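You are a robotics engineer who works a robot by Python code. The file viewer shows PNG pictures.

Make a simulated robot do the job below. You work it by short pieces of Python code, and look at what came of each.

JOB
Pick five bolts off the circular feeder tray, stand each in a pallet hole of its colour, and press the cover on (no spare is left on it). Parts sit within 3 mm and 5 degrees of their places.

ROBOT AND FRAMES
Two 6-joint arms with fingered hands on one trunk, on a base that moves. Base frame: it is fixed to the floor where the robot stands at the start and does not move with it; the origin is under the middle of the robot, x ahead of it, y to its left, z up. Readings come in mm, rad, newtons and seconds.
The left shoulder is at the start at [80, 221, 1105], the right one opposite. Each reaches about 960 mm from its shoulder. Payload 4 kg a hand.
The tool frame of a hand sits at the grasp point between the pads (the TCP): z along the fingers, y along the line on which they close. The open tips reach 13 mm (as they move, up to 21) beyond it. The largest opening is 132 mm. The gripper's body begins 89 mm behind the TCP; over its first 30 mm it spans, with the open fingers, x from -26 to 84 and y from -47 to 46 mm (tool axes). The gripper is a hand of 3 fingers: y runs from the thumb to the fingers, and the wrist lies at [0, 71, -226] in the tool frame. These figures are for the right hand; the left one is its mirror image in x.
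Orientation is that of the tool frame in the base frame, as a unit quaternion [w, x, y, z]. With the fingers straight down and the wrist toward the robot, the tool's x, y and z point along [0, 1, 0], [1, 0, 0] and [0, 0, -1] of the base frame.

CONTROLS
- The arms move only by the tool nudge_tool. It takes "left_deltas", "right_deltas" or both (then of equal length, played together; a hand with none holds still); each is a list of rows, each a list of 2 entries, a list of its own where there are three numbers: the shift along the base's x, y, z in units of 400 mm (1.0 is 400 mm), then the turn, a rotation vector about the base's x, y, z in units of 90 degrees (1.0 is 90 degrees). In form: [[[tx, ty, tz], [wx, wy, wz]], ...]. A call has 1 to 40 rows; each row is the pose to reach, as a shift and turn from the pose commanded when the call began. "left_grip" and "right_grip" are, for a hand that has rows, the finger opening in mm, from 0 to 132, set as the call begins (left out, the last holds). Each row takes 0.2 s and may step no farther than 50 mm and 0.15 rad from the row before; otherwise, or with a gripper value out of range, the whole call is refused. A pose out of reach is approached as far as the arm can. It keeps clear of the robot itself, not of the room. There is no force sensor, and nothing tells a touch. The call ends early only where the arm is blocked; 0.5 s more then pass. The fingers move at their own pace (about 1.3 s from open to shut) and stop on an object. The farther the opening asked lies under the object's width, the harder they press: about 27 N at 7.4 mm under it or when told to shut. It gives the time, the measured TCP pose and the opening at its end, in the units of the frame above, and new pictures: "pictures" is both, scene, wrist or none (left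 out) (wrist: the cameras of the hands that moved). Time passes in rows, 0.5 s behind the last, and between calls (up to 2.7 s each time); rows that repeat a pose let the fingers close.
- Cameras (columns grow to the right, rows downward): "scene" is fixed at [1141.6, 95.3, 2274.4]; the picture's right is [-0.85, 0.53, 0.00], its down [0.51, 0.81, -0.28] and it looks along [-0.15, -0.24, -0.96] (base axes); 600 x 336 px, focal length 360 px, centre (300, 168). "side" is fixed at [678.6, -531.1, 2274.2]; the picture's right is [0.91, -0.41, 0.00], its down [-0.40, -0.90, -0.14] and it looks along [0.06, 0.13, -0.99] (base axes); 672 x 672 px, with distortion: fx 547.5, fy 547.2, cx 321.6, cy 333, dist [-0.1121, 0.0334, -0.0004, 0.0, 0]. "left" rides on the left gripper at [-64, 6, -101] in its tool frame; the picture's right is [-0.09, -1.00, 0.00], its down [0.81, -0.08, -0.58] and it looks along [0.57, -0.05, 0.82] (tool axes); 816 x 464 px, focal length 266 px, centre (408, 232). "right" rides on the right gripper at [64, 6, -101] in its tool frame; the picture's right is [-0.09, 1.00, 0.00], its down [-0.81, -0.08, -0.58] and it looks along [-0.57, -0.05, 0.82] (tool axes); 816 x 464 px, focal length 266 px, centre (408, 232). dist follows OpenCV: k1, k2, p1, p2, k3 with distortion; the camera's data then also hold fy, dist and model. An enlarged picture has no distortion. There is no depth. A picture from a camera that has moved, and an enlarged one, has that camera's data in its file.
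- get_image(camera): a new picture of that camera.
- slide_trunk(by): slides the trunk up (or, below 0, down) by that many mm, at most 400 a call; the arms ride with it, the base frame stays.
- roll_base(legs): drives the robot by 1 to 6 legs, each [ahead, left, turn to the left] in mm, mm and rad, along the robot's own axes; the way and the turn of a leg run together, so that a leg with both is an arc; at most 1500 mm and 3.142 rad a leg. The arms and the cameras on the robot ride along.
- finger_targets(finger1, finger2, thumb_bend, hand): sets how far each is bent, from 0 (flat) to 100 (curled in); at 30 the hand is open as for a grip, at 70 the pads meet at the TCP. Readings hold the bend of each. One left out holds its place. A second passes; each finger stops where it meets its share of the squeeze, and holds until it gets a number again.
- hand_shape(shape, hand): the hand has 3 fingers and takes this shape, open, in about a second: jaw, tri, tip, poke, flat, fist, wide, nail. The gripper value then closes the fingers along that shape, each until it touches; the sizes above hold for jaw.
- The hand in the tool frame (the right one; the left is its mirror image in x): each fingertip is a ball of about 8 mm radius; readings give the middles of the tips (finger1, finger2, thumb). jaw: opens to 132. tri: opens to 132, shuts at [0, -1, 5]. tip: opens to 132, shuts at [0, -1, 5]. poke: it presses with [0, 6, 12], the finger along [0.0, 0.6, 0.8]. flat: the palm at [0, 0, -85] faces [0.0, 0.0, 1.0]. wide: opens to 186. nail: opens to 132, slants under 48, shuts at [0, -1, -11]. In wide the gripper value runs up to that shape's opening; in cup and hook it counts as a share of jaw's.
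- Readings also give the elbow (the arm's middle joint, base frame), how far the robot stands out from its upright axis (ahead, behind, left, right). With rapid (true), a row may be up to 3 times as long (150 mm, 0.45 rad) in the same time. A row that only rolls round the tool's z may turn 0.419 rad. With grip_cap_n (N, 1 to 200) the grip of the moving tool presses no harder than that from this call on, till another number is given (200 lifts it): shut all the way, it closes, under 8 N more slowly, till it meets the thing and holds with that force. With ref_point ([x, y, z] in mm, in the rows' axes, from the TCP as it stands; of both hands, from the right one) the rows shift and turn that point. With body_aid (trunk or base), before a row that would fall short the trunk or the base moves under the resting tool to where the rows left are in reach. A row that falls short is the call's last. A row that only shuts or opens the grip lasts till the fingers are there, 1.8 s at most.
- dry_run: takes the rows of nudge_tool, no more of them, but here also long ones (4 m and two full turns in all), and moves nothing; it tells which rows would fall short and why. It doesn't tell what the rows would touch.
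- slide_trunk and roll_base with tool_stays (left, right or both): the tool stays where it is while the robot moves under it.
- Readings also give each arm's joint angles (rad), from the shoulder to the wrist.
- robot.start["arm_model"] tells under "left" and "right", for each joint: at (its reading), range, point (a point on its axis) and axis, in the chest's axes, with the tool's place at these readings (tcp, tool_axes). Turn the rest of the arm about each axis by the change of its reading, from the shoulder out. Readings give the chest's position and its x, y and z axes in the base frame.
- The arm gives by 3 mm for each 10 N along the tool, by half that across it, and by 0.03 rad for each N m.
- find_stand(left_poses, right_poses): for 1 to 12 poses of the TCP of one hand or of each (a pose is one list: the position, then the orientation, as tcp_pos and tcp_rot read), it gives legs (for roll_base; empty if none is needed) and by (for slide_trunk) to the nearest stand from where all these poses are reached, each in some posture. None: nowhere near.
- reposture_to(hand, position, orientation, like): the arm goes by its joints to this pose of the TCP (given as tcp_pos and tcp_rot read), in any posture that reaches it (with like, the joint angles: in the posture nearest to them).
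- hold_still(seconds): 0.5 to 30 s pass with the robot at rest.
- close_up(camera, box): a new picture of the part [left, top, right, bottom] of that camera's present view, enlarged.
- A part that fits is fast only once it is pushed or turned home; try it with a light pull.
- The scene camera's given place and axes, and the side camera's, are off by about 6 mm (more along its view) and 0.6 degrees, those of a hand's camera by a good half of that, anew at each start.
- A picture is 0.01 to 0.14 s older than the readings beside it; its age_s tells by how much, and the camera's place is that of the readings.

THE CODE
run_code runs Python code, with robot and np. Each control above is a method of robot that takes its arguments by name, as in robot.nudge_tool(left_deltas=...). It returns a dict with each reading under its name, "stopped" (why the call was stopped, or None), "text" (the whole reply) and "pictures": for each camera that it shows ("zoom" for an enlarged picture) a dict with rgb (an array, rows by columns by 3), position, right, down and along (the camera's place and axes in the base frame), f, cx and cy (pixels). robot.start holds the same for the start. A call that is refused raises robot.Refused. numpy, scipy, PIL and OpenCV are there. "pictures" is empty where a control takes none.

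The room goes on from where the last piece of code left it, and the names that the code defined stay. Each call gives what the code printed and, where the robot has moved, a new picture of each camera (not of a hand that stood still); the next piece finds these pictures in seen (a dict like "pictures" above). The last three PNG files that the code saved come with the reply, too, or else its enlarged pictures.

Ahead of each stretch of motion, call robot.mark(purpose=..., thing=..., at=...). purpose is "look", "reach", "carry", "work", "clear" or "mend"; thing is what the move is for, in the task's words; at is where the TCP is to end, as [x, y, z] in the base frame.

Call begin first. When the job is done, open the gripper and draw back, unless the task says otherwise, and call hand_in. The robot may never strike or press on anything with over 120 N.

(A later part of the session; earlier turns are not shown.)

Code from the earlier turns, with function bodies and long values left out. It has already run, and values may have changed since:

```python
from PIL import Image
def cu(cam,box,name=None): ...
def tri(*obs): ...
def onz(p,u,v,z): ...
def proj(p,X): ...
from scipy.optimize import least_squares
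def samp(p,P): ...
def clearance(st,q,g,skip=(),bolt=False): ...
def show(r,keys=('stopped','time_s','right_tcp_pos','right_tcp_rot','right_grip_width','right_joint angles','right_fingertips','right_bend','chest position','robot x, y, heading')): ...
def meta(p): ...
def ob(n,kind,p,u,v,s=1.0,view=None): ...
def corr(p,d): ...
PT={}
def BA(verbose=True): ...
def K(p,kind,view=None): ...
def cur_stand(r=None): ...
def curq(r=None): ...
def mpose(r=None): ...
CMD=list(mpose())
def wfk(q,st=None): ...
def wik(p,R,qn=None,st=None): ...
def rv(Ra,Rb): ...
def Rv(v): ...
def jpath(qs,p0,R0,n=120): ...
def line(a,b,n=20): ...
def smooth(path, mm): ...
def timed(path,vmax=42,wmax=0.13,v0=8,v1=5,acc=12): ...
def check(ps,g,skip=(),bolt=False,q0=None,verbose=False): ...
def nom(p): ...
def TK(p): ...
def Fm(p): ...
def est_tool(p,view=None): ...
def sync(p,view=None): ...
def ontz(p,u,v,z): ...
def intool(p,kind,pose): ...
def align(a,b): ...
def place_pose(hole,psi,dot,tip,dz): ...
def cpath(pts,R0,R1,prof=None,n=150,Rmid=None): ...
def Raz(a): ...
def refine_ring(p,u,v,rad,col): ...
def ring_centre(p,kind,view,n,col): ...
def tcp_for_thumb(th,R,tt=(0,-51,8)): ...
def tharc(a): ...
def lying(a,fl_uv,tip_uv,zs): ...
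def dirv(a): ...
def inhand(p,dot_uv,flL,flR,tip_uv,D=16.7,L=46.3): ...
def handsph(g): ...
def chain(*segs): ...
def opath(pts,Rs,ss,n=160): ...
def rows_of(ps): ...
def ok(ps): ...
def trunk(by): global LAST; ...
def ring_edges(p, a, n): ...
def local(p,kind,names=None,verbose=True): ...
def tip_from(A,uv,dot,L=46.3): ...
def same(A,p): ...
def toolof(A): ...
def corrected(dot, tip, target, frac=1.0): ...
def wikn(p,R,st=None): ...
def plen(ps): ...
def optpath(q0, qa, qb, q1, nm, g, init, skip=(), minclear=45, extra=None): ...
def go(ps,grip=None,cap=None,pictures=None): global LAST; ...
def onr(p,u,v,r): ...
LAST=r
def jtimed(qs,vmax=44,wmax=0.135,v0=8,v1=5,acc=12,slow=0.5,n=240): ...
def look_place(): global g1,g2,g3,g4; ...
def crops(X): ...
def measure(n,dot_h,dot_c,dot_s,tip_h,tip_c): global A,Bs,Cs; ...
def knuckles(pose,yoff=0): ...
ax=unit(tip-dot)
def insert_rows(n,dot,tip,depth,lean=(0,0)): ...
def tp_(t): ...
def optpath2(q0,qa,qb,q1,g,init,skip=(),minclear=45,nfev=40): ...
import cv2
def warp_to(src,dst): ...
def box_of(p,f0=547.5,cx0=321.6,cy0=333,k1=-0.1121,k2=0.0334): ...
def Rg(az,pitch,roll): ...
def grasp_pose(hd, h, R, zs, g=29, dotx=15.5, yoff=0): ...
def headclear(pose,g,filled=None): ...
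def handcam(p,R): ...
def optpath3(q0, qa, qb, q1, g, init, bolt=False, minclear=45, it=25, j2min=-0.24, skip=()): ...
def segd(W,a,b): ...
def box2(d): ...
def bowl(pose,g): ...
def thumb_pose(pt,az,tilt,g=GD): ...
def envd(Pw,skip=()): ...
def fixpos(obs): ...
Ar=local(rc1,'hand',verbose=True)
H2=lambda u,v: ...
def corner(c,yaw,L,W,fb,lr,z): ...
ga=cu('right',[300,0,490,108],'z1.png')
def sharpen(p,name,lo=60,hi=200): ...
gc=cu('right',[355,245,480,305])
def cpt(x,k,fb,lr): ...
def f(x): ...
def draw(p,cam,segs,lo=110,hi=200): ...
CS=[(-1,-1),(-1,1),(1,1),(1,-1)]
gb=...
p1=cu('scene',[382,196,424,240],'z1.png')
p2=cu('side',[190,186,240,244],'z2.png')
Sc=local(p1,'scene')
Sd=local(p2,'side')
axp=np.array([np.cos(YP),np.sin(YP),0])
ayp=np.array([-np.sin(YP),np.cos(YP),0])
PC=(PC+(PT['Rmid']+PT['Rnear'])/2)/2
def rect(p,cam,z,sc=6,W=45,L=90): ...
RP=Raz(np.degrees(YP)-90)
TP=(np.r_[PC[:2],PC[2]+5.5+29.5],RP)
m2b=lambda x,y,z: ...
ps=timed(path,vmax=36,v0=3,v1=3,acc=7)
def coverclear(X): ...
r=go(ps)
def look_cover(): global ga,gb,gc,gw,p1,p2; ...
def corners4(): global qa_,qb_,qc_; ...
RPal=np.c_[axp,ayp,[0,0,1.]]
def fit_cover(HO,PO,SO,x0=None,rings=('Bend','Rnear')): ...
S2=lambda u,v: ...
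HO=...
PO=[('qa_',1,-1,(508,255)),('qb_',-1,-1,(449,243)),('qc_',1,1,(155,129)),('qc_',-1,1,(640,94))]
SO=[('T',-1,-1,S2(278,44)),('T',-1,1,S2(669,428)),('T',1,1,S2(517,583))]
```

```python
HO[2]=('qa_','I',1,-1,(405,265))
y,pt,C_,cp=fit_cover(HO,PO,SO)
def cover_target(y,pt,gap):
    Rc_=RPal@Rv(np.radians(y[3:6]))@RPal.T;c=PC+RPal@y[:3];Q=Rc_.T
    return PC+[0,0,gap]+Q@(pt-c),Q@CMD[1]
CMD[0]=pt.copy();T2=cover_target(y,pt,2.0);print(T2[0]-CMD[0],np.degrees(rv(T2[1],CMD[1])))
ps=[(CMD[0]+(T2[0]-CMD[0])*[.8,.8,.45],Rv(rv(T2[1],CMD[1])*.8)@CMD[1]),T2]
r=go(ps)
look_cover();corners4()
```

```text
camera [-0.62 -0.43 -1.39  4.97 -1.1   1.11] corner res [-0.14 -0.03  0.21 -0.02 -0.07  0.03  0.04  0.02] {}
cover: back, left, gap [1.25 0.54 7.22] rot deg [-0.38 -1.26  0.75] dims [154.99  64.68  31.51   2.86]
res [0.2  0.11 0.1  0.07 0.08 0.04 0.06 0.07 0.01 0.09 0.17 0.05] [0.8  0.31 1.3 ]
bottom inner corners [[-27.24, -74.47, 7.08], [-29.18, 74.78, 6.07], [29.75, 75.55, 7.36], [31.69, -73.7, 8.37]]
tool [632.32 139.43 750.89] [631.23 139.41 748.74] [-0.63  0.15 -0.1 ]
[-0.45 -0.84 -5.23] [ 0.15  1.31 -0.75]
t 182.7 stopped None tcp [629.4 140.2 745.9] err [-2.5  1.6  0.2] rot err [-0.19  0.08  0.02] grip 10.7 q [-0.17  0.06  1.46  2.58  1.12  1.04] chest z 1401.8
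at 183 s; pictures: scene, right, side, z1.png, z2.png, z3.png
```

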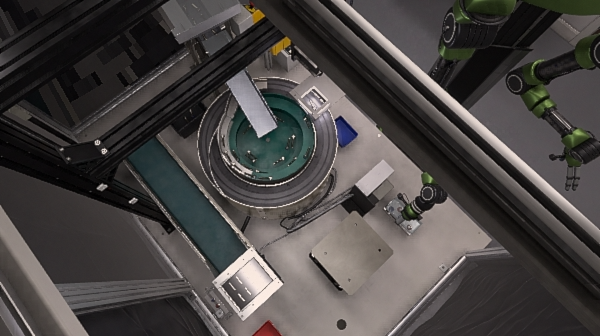

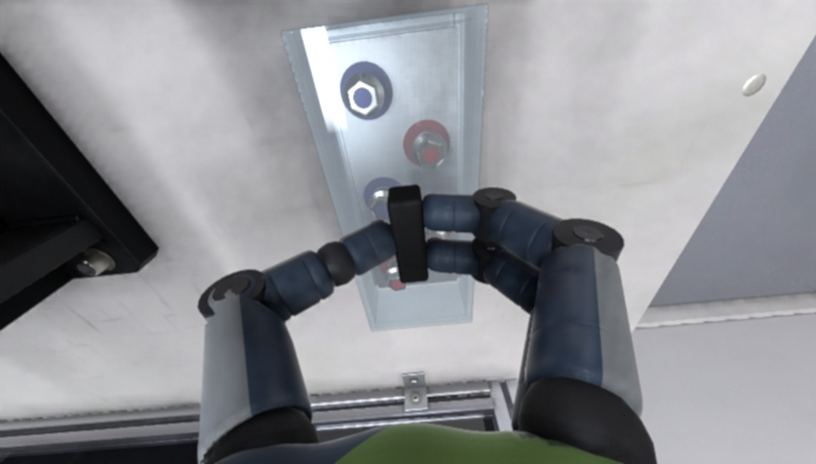

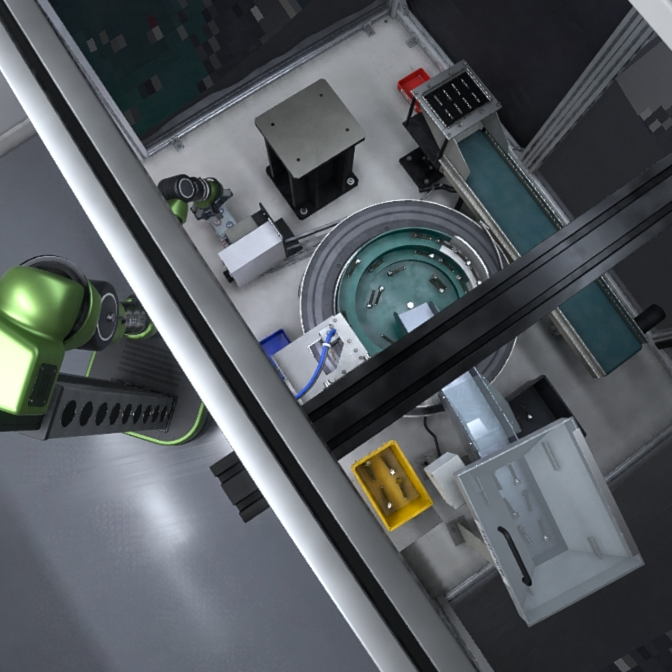

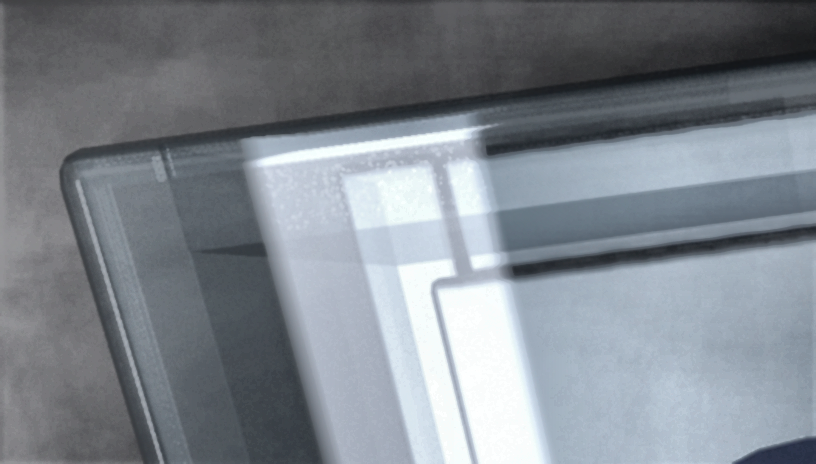

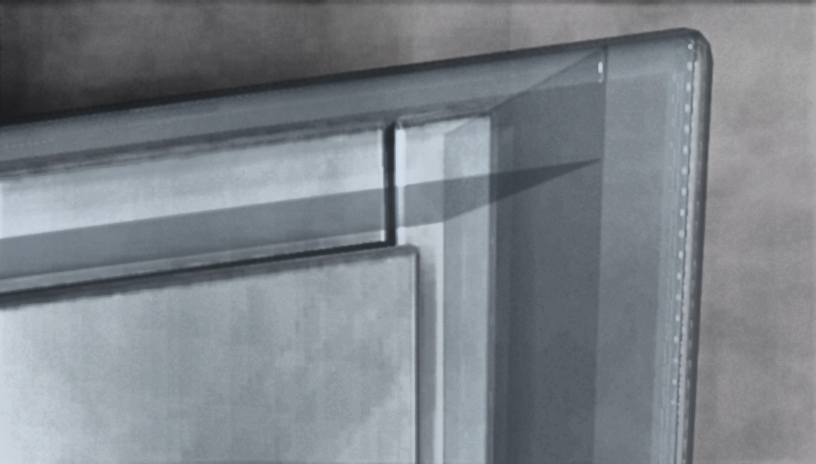

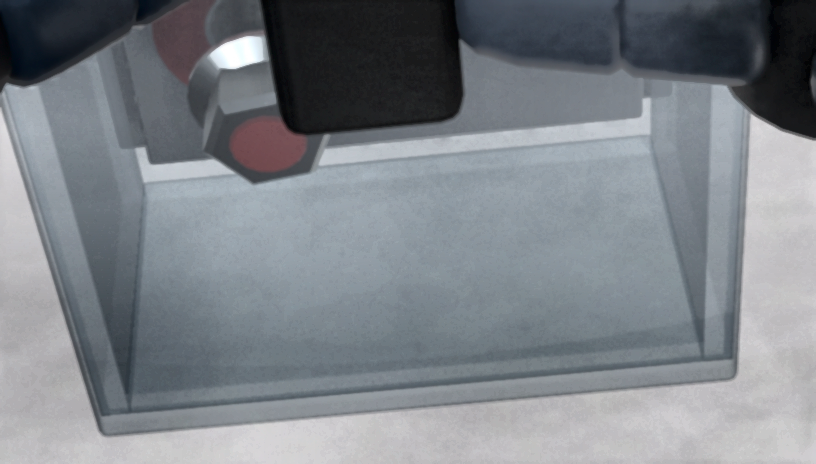

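```python
HO[2]=('qa_','I',1,-1,(399,266));HO[5]=('qb_','I',-1,-1,(443,221));HO[1]=('qa_','i',1,-1,(193,251))
PO=[('qa_',1,-1,(432,280)),('qb_',-1,-1,(419,246)),('qc_',1,1,(150,164)),('qc_',-1,1,(644,117))]
y,pt,C_,cp=fit_cover(HO,PO,[],x0=np.r_[0,0,2,0,0,0,y[6:]])
a=np.asarray(Image.fromarray(np.asarray(p1['rgb']).astype(np.uint8)).resize((1200,672),Image.BICUBIC))
Scn=same(Sc,p1);big=dict(Scn);big['f']*=2;big['cx']=Scn['cx']*2+.5;big['cy']=Scn['cy']*2+.5
segs=[(cp(y,k,*CS[i]),cp(y,k,*CS[i-1]),col) for k,col in (('T',(255,0,0)),) for i in range(4)]
Image.fromarray(np.hstack([draw({'rgb':a},big,segs,40,220)[:,200:1000],draw(p2,same(Sd,p2),segs,40,220)])).save('z3.png')
```

```text
camera [ 0.09  0.25 -1.46  3.57 -0.33 -1.43] corner res [-0.11 -0.08  0.15  0.06  0.06 -0.02 -0.08  0.03] {}
cover: back, left, gap [ 0.1  -0.17  2.83] rot deg [ 0.   -0.09 -0.02] dims [154.65  64.58  31.35   2.87]
res [0.05 0.04 0.05 0.04 0.04 0.04 0.04 0.11 0.05 0.05 0.16 0.03] []
bottom inner corners [[-29.34, -74.62, 2.78], [-29.3, 74.29, 2.79], [29.53, 74.27, 2.88], [29.49, -74.63, 2.88]]
tool [631.92 138.53 745.93] [631.86 138.6  745.67] [-0.47  0.11 -0.12]
at 183 s; pictures: z3.png
```

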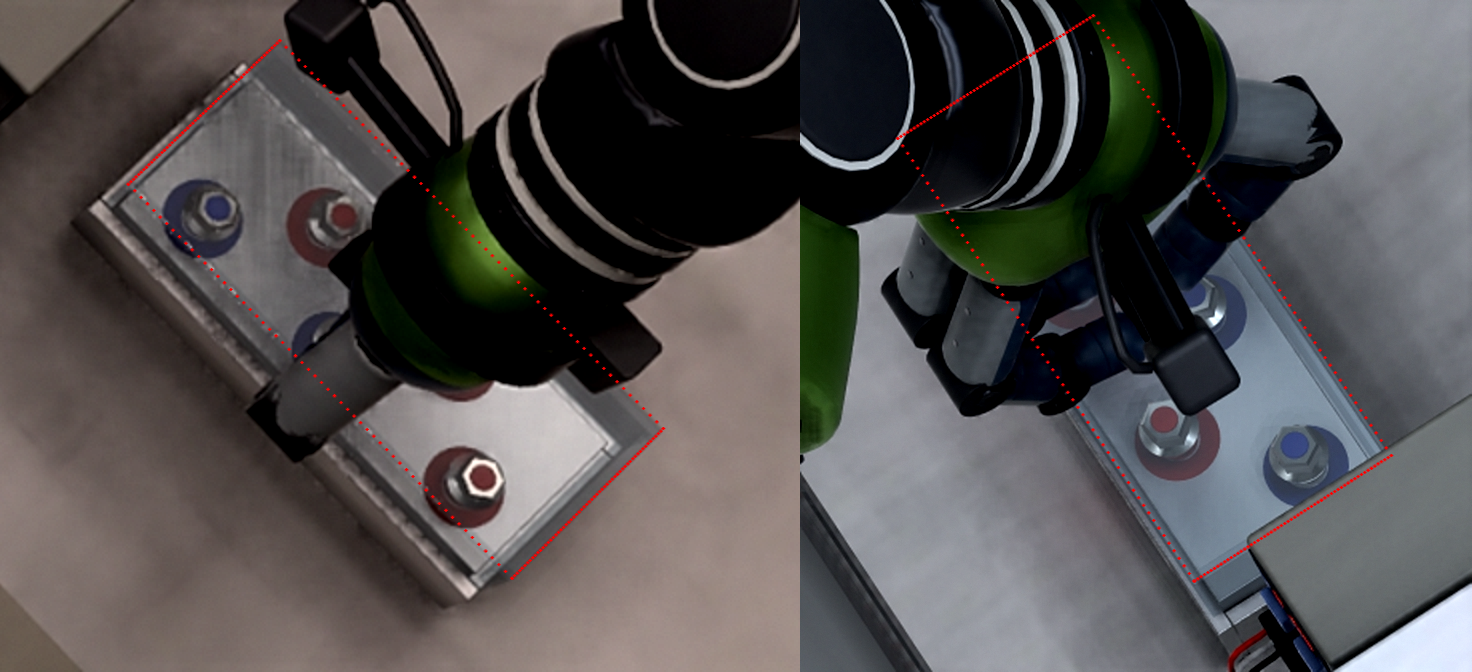

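```python
CMD[0]=pt.copy();y0=y.copy();pt0=pt.copy();Rcm=CMD[1].copy()
def at_gap(g):
    Q=(RPal@Rv(np.radians(y0[3:6]))@RPal.T).T;c=PC+RPal@y0[:3];return PC+[0,0,g]+Q@(pt0-c),Q@Rcm
ps=[at_gap(g) for g in (1.3,-0.3,-2.2,-4.5,-6.8,-8.5)]
robot.mark(purpose='carry',thing='cover',at=list(map(float,ps[-1][0].round())))
r=go(ps)
look_cover();corners4();print(r['right_fingertips'],est_tool(gw)[0])
```

```text
t 184.3 stopped None tcp [631.2 140.7 736.4] err [-0.6  2.   1.8] rot err [-0.1   0.07 -0.16] grip 10.8 q [-0.17  0.07  1.42  2.57  1.09  1.06] chest z 1401.0
[[12.8, 12.9, -11.4], [-12.2, 13.1, -12.5], [0.4, -12.1, -13.2]] [631.   139.37 735.14]
at 184 s; pictures: scene, right, side, z1.png, z2.png, z3.png
```

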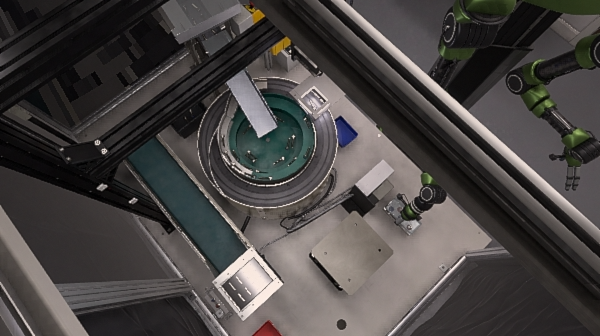

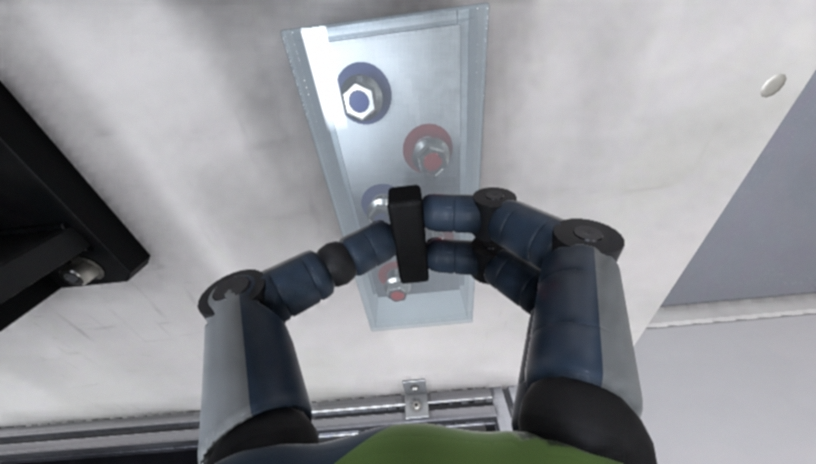

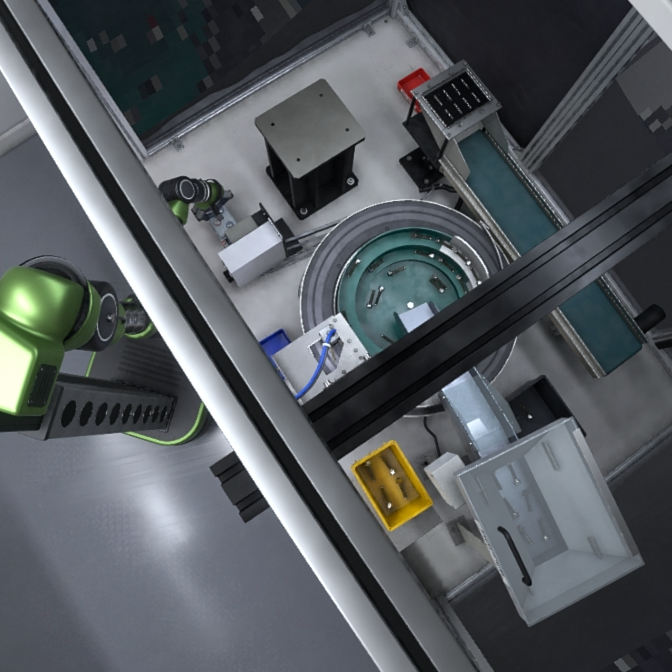

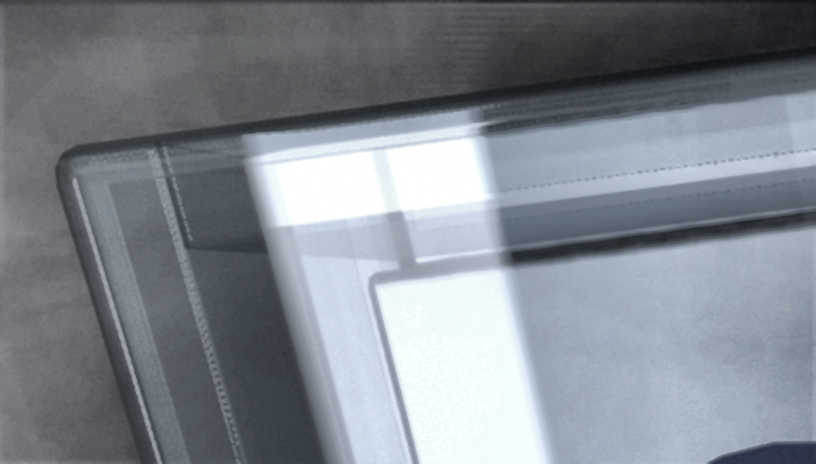

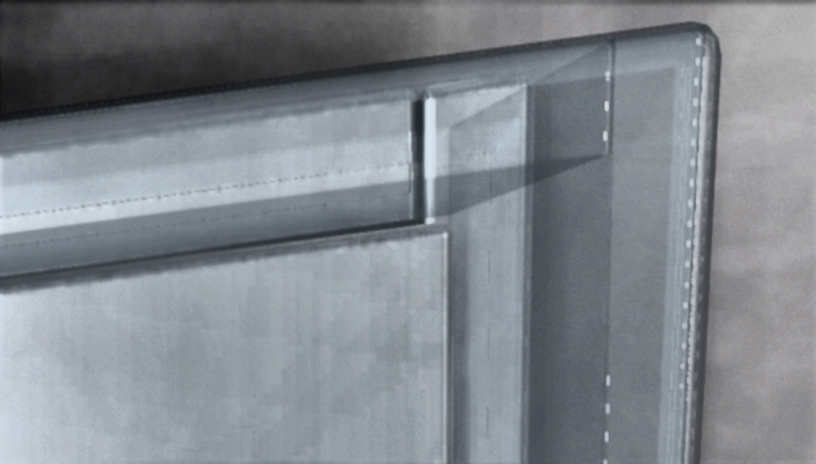

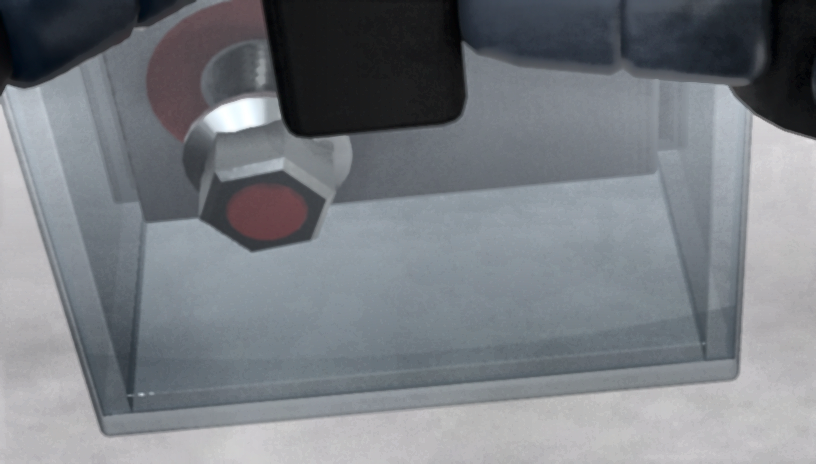

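```python
HO=[('qa_','T',1,-1,(49,151)),('qa_','i',1,-1,(188,247)),('qb_','T',-1,-1,(721,18)),('qb_','i',-1,-1,(609,155)),('qb_','I',-1,-1,(448,217)),
    ('qc_','T',1,1,(105,438)),('qc_','T',-1,1,(739,380)),('qc_','i',1,1,(129,398)),('qc_','i',-1,1,(706,343))]
PO=[('qa_',1,-1,(369,273)),('qb_',-1,-1,(450,225)),('qc_',1,1,(143,223)),('qc_',-1,1,(658,173))]
y,pt,C_,cp=fit_cover(HO,PO,[],x0=np.r_[0,0,-7,0,0,0,y0[6:]])
# the ledge's height from the hand camera: outer rim corners, taken as 79 x 33.5 from the centre
for n,fb,lr,uv in (('qb_',-1,-1,(530,82)),('qc_',1,1,(113,205)),('qc_',-1,1,(686,149))):
    print([(RPal.T@(onz(C_[n],*uv,PC[2]-d)-PC))[:2].round(1).tolist() for d in (7,8,9,10)])
Scn=same(Sc,p1);Sdn=same(Sd,p2)
print('ledge by overhead views',RPal.T@(tri((Sc,143,95),(Ar,*H2(1018,727)))[0]-PC),RPal.T@(tri((Sc,432,219),(Sd,98,161),(Ar,*H2(1244,81)))[0]-PC))
```

```text
camera [-0.52  0.92 -1.69  5.02 -0.19  2.04] corner res [-0.12 -0.08  0.18  0.09  0.09  0.07 -0.14 -0.08] {}
cover: back, left, gap [-0.32 -0.11 -6.14] rot deg [-0.08 -0.12 -0.06] dims [154.63  64.58  31.47   2.89]
res [0.02 0.05 0.05 0.07 0.1  0.07 0.03 0.07 0.06] []
bottom inner corners [[-29.79, -74.51, -6.1], [-29.64, 74.35, -6.3], [29.16, 74.29, -6.18], [29.01, -74.57, -5.98]]
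tool [631.63 138.66 736.69] [631.85 138.69 734.6 ] [-0.35  0.06 -0.21]
[[-33.5, -78.7], [-33.8, -78.8], [-34.0, -78.8], [-34.2, -78.9]]
[[33.9, 78.2], [34.1, 79.3], [34.4, 80.4], [34.7, 81.5]]
[[-33.7, 78.1], [-34.0, 79.2], [-34.2, 80.3], [-34.4, 81.3]]
ledge by overhead views [ 36.11 -80.18 -15.99] [-33.49  78.66  -7.98]
at 184 s; pictures: none, as the robot has not moved
```

```python
robot.mark(purpose='work',thing='cover',at=list(map(float,at_gap(-8)[0].round())))
ps=[at_gap(g) for g in (-10.5,-13,-15.5,-17.5,-17.5)]
r=go(ps)
look_cover();corners4();print(r['right_fingertips'],est_tool(gw)[0])
```

```text
t 185.3 stopped None tcp [630.7 140.8 735.1] err [-1.1  2.1  9.5] rot err [ 0.16 -0.15 -0.16] grip 12.8 q [-0.16  0.07  1.41  2.56  1.08  1.06] chest z 1402.7
SHORT []
[[12.3, 14.0, -11.6], [-12.0, 13.9, -12.4], [0.5, -12.1, -14.1]] [631.98 138.43 735.12]
at 185 s; pictures: scene, side, z1.png, z2.png, z3.png
```

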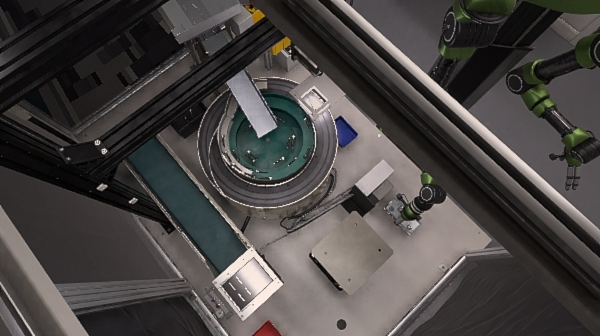

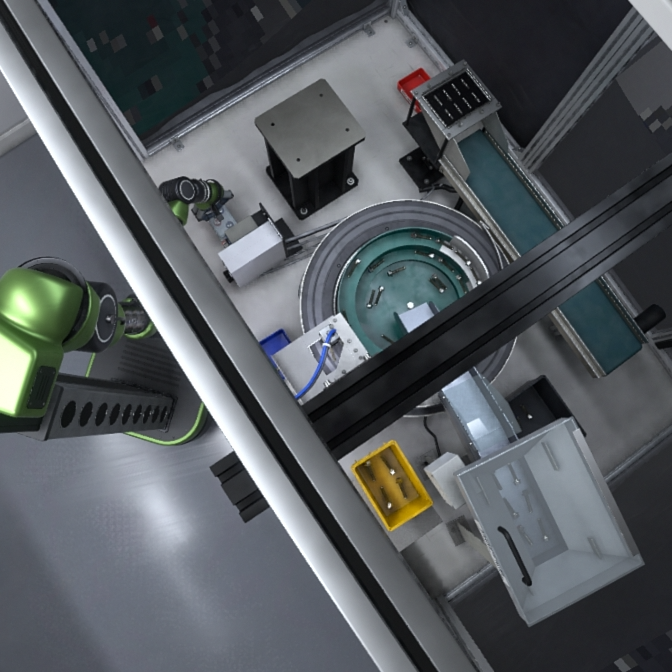

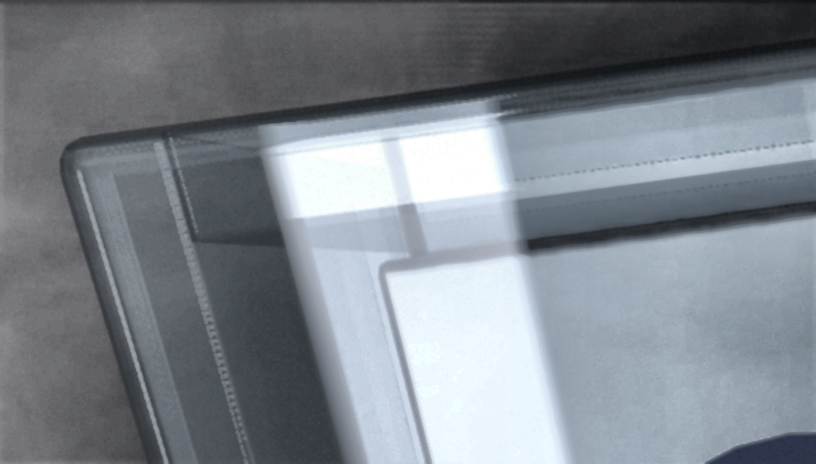

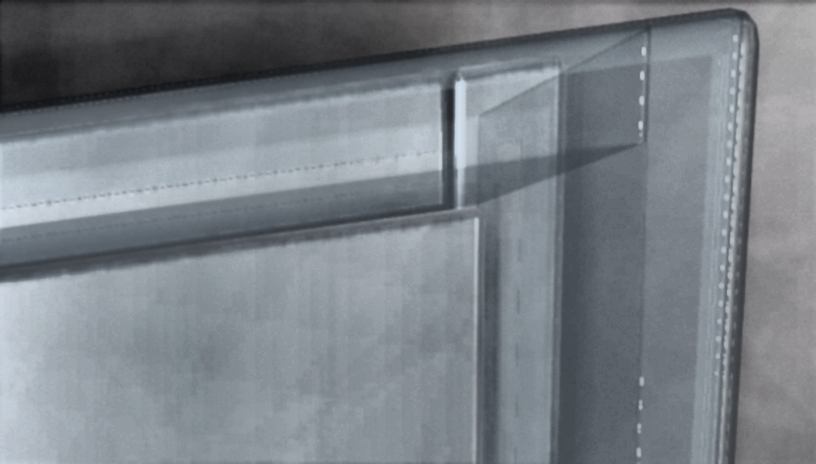

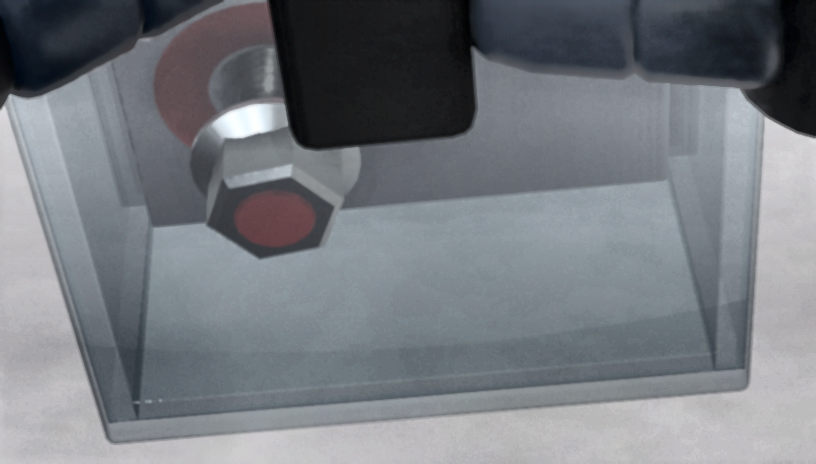

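```python
CMD[0],CMD[1]=at_gap(-17.5);print(LAST['stopped'],LAST['text'][-300:])
HO=[('qa_','T',1,-1,(54,142)),('qa_','i',1,-1,(194,240)),('qb_','T',-1,-1,(759,4)),('qb_','i',-1,-1,(645,142)),('qb_','I',-1,-1,(480,203)),
    ('qc_','T',1,1,(110,443)),('qc_','T',-1,1,(749,388)),('qc_','i',1,1,(135,403)),('qc_','i',-1,1,(716,352))]
PO=[('qa_',1,-1,(379,262)),('qb_',-1,-1,(482,207)),('qc_',1,1,(152,228)),('qc_',-1,1,(669,180))]
y,pt,C_,cp=fit_cover(HO,PO,[],x0=np.r_[0,0,-7,0,0,0,y0[6:]])
p3=cu('scene',[384,199,402,217],'z1.png');p4=cu('scene',[400,220,420,238],'z2.png');p5=cu('side',[208,212,232,242],'z3.png')
```

```text
None bout the tool's z of: [1.745, -0.349]
trunk travel left (down, up): [-654.0, 186.0]
robot x, y, heading: [145.6, -141.0, 0.882]
stands out: [587.0, 290.0, 448.0, 302.0]
chest position: [144.8, -140.8, 1402.7]
chest axes: [[0.6333, 0.7739, 0.0007], [-0.7739, 0.6333, -0.0006], [-0.0009, -0.0002, 1.0]]
camera [-0.47  1.08  0.27  4.37 -0.16  3.28] corner res [-0.11 -0.07  0.16  0.03  0.01  0.09 -0.03 -0.06] {}
cover: back, left, gap [-0.21 -0.01 -6.3 ] rot deg [-0.11 -0.08 -0.12] dims [154.62  64.62  31.38   2.86]
res [0.04 0.02 0.07 0.07 0.13 0.02 0.05 0.07 0.01] []
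bottom inner corners [[-29.8, -74.4, -6.19], [-29.5, 74.49, -6.48], [29.39, 74.37, -6.4], [29.09, -74.52, -6.11]]
tool [632.42 139.04 735.21] [631.85 138.69 725.6 ] [-0.11 -0.29 -0.26]
at 185 s; pictures: z1.png, z2.png, z3.png
```

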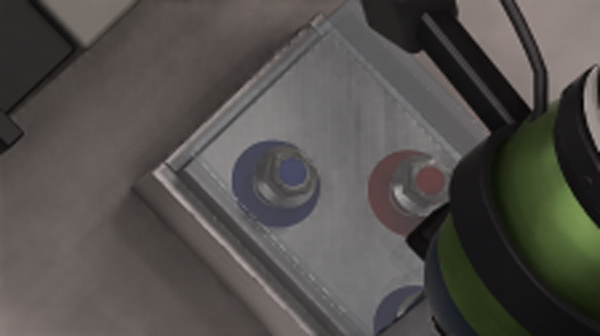

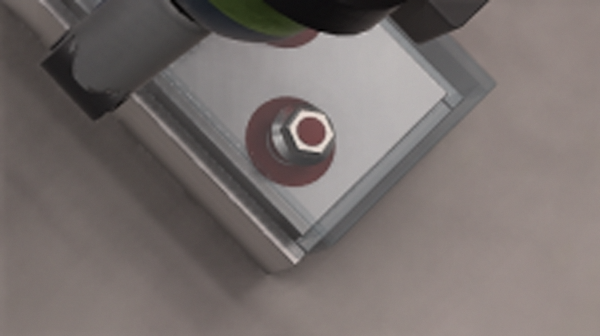

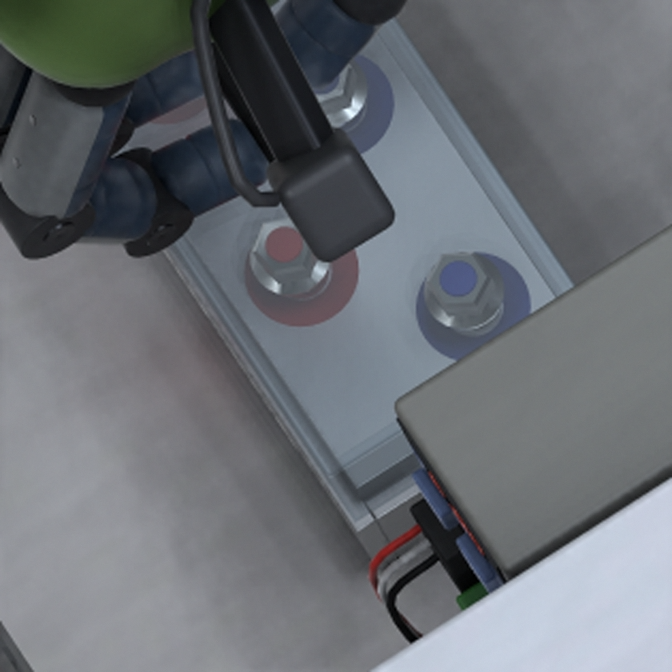

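```python
def rect2(p,cam,z,x0,x1,y0,y1,sc=20):
    xs=np.arange(x0*sc,x1*sc)/sc;ys=np.arange(y0*sc,y1*sc)/sc;X=np.r_[PC[:2],z]+xs[None,:,None]*axp+ys[:,None,None]*ayp
    d=X-cam['position'];zz=d@cam['along'];u=cam['cx']+cam['f']*(d@cam['right'])/zz;v=cam['cy']+cam['f']*(d@cam['down'])/zz
    return cv2.remap(np.asarray(p['rgb']).astype(np.uint8),u.astype(np.float32),v.astype(np.float32),cv2.INTER_CUBIC)
S5=same(Sd,p5);S3_=same(Sc,p3);zl=PC[2]-8
im=rect2(p5,S5,zl,-38,-12,-86,-56);prof=im[:,(38-27)*20:(38-18)*20].astype(float).mean((1,2))
im2=rect2(p3,S3_,zl,16,42,-84,-54);im2b=rect2(p1,same(Sc,p1),zl,16,42,-60,-25);prof2=im2b.astype(float).mean((0,2))
import matplotlib;matplotlib.use('Agg');import matplotlib.pyplot as plt
fig,ax=plt.subplots(2,2,figsize=(14,10))
ax[0,0].imshow(cv2.normalize(im,None,0,255,cv2.NORM_MINMAX),extent=(-38,-12,-56,-86));ax[0,1].plot(np.arange(len(prof))/20-86,prof);ax[0,1].grid()
ax[1,0].imshow(cv2.normalize(im2,None,0,255,cv2.NORM_MINMAX),extent=(16,42,-54,-84));ax[1,1].plot(np.arange(len(prof2))/20+16,prof2);ax[1,1].grid()
fig.savefig('z1.png',dpi=90)
for cam,X in ((S5,PC-ayp*77-axp*22),(S3_,PC+axp*32-ayp*40)):
    d=RPal.T@(X-cam['position']);print('slant',d[:2]/-d[2])
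```

```text
Traceback (most recent call last):
  File "code194", line 8, in <module>
    import matplotlib;matplotlib.use('Agg');import matplotlib.pyplot as plt
    ^^^^^^^^^^^^^^^^^
ModuleNotFoundError: No module named 'matplotlib'
at 185 s; pictures: none, as the robot has not moved
```

```python
def grid(im,x0,y0,xs,ys,sc=20):
    im=cv2.normalize(im,None,0,255,cv2.NORM_MINMAX).copy()
    for x in xs:im[::10,int(round((x-x0)*sc))]=[255,0,0]
    for y_ in ys:im[int(round((y_-y0)*sc)),::10]=[255,0,0]
    return im
Sd0=rect2(p2,same(Sd,p2),zl,-38,-12,-86,-56)
Image.fromarray(np.hstack([grid(im,-38,-86,(-34,-32.3,-29.4),(-79,-77.3,-74.4)),grid(im2,16,-84,(34,32.3,29.4),(-79,-77.3,-74.4))])).save('z1.png')
print('side',[f'{-81+i*.25:.2f}:{prof[int((-81+i*.25+86)*20)]:.0f}' for i in range(44)])
print('scene',[f'{26+i*.25:.2f}:{prof2[int((26+i*.25-16)*20)]:.0f}' for i in range(40)])
for cam,X in ((S5,PC-ayp*77-axp*22),(S3_,PC+axp*32-ayp*40)):
    d=RPal.T@(X-cam['position']);print('slant',d[:2]/-d[2])
# the same strips from the hand camera
hA=rect2(qa_,C_['qa_'],zl,16,42,-84,-66);hB=rect2(qb_,C_['qb_'],zl,-42,-16,-84,-66)
Image.fromarray(np.hstack([grid(hB,-42,-84,(-34,-32.3,-29.4),(-79,-77.3,-74.4)),grid(hA,16,-84,(34,32.3,29.4),(-79,-77.3,-74.4))])).save('z2.png')
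```

```text
side ['-81.00:57', '-80.75:55', '-80.50:59', '-80.25:70', '-80.00:80', '-79.75:83', '-79.50:81', '-79.25:78', '-79.00:79', '-78.75:105', '-78.50:139', '-78.25:148', '-78.00:139', '-77.75:137', '-77.50:139', '-77.25:140', '-77.00:137', '-76.75:125', '-76.50:113', '-76.25:110', '-76.00:112', '-75.75:114', '-75.50:111', '-75.25:108', '-75.00:106', '-74.75:104', '-74.50:97', '-74.25:84', '-74.00:72', '-73.75:65', '-73.50:62', '-73.25:62', '-73.00:63', '-72.75:65', '-72.50:66', '-72.25:67', '-72.00:68', '-71.75:69', '-71.50:70', '-71.25:70', '-71.00:68', '-70.75:80', '-70.50:106', '-70.25:119']
scene ['26.00:104', '26.25:93', '26.50:82', '26.75:72', '27.00:67', '27.25:65', '27.50:64', '27.75:64', '28.00:62', '28.25:61', '28.50:59', '28.75:58', '29.00:60', '29.25:63', '29.50:68', '29.75:74', '30.00:78', '30.25:81', '30.50:82', '30.75:83', '31.00:83', '31.25:85', '31.50:88', '31.75:95', '32.00:104', '32.25:114', '32.50:123', '32.75:128', '33.00:129', '33.25:126', '33.50:118', '33.75:109', '34.00:99', '34.25:91', '34.50:86', '34.75:85', '35.00:85', '35.25:86', '35.50:86', '35.75:86']
slant [0.03 0.38]
slant [-0.3   0.06]
at 185 s; pictures: z1.png, z2.png
```

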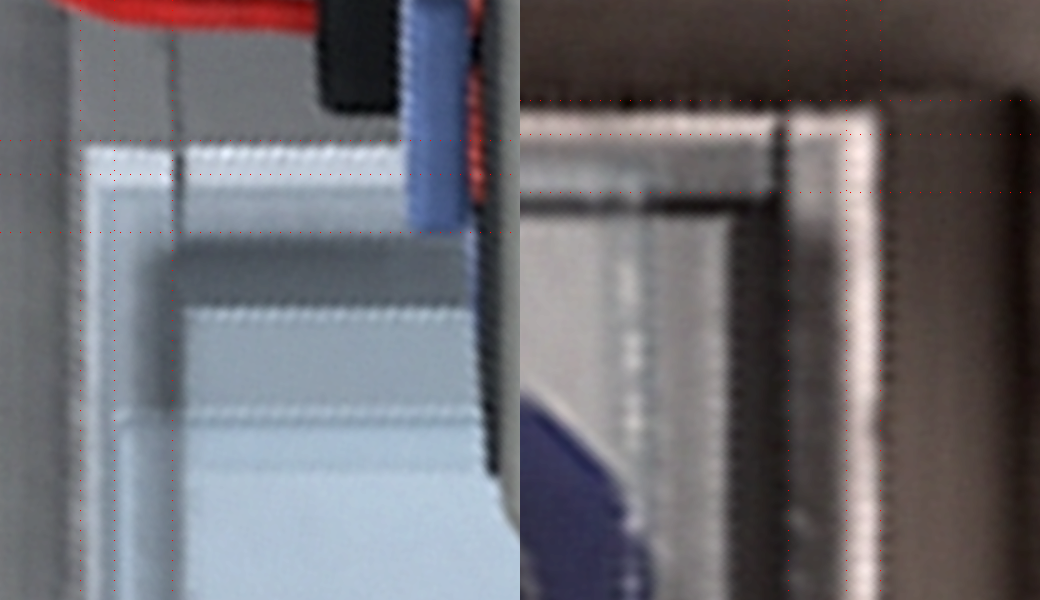

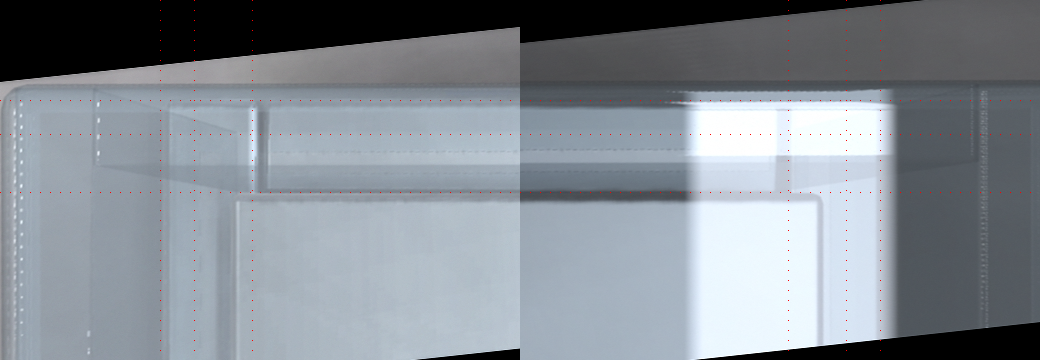

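```python
def go2(ps,**kw):
    r=go(ps,**kw)
    if not r['stopped']:CMD[0],CMD[1]=ps[-1][0].copy(),ps[-1][1].copy()
    return r
prof_before=prof.copy();p5b=p5;p3b=p3
ps=[at_gap(g) for g in (-20,-22.5,-25,-25)]
r=go2(ps)
look_cover();corners4();print(r['right_fingertips'],est_tool(gw)[0])
p5=cu('side',[208,212,232,242]);im=rect2(p5,same(Sd,p5),zl,-38,-12,-86,-56);prof=im[:,(38-27)*20:(38-18)*20].astype(float).mean((1,2))
for pr in (prof_before,prof):print([f'{pr[int((-80+i*.5+86)*20)]:.0f}' for i in range(40)])
```

```text
t 186.2 stopped None tcp [631.2 139.5 733. ] err [-0.6  0.8 14.9] rot err [ 0.26 -0.38 -0.17] grip 15.3 q [-0.16  0.07  1.4   2.56  1.07  1.07] chest z 1402.3
SHORT []
[[12.0, 13.6, -12.9], [-12.9, 14.1, -12.8], [0.2, -11.6, -16.5]] [631.02 140.12 732.24]
['80', '81', '79', '139', '139', '139', '137', '113', '112', '111', '106', '97', '72', '62', '63', '66', '68', '70', '68', '106', '114', '111', '112', '112', '112', '112', '112', '112', '111', '123', '112', '123', '130', '130', '128', '129', '136', '135', '135', '135']
['79', '81', '78', '139', '139', '140', '137', '113', '112', '111', '105', '97', '71', '62', '63', '66', '68', '70', '68', '106', '114', '111', '112', '112', '112', '112', '112', '112', '111', '124', '112', '123', '130', '130', '129', '131', '137', '136', '136', '135']
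at 186 s; pictures: scene, side, z1.png, z2.png, z3.png
```

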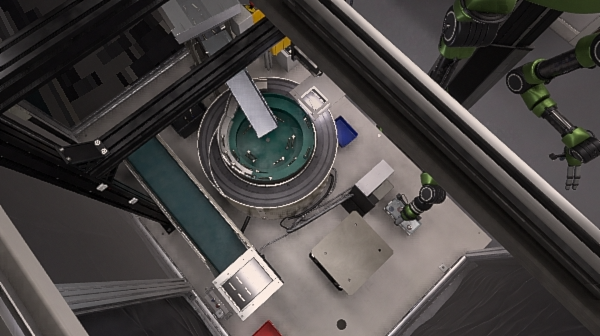

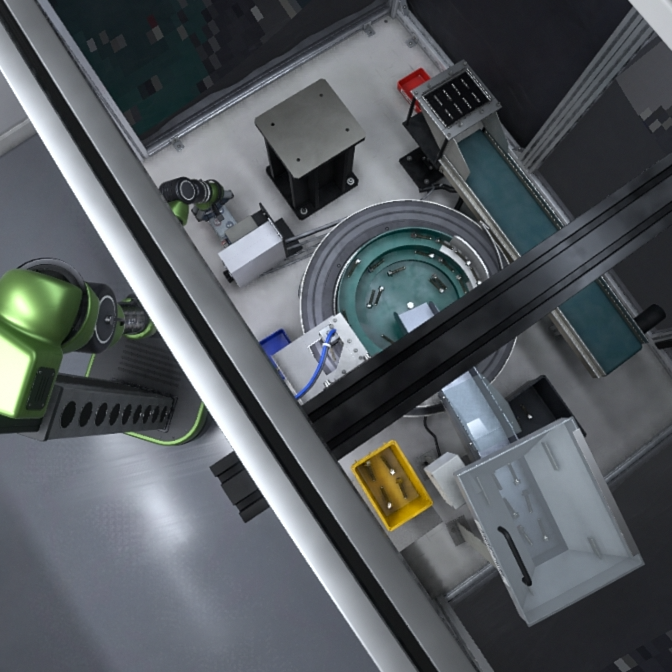

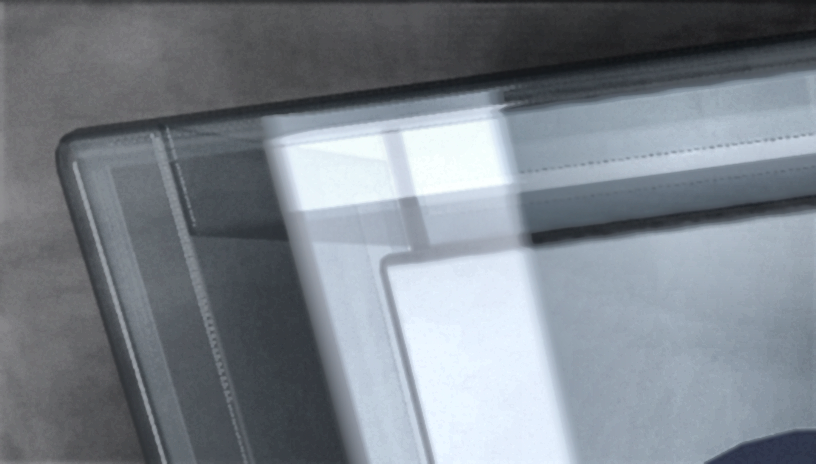

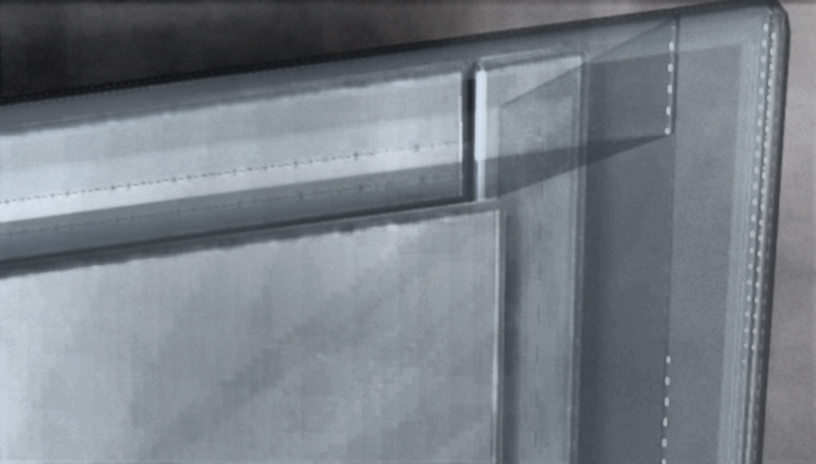

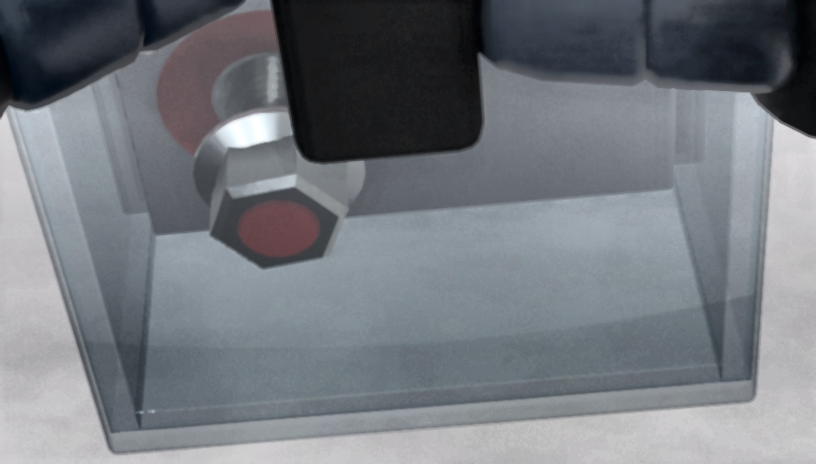

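```python
prof_b=prof.copy();pA=cu('scene',[400,220,420,238])
robot.mark(purpose='work',thing='cover',at=list(map(float,at_gap(-3.2)[0].round())))
ps=[at_gap(g) for g in (-20,-14,-9,-5.5,-3.2)]
r=go2(ps)
look_cover();corners4();print(r['right_fingertips'],est_tool(gw)[0])
p5=cu('side',[208,212,232,242]);im=rect2(p5,same(Sd,p5),zl,-38,-12,-86,-56);prof=im[:,(38-27)*20:(38-18)*20].astype(float).mean((1,2))
for pr in (prof_b,prof):print([f'{pr[int((-80+i*.5+86)*20)]:.0f}' for i in range(40)])
```

```text
t 187.5 stopped None tcp [630.9 140.  738. ] err [-0.9  1.3 -1.9] rot err [-0.19  0.15 -0.25] grip 10.6 q [-0.16  0.06  1.43  2.57  1.1   1.05] chest z 1402.2
[[12.2, 13.2, -10.7], [-11.9, 13.1, -10.8], [-0.1, -13.0, -13.4]] [630.86 138.44 737.12]
['79', '81', '78', '139', '139', '140', '137', '113', '112', '111', '105', '97', '71', '62', '63', '66', '68', '70', '68', '106', '114', '111', '112', '112', '112', '112', '112', '112', '111', '124', '112', '123', '130', '130', '129', '131', '137', '136', '136', '135']
['81', '82', '78', '137', '139', '141', '131', '111', '116', '114', '107', '98', '69', '60', '62', '64', '66', '68', '66', '105', '114', '111', '111', '112', '111', '111', '111', '111', '113', '122', '111', '127', '130', '129', '127', '132', '136', '135', '135', '135']
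at 187 s; pictures: scene, right, side, z1.png, z2.png, z3.png
```

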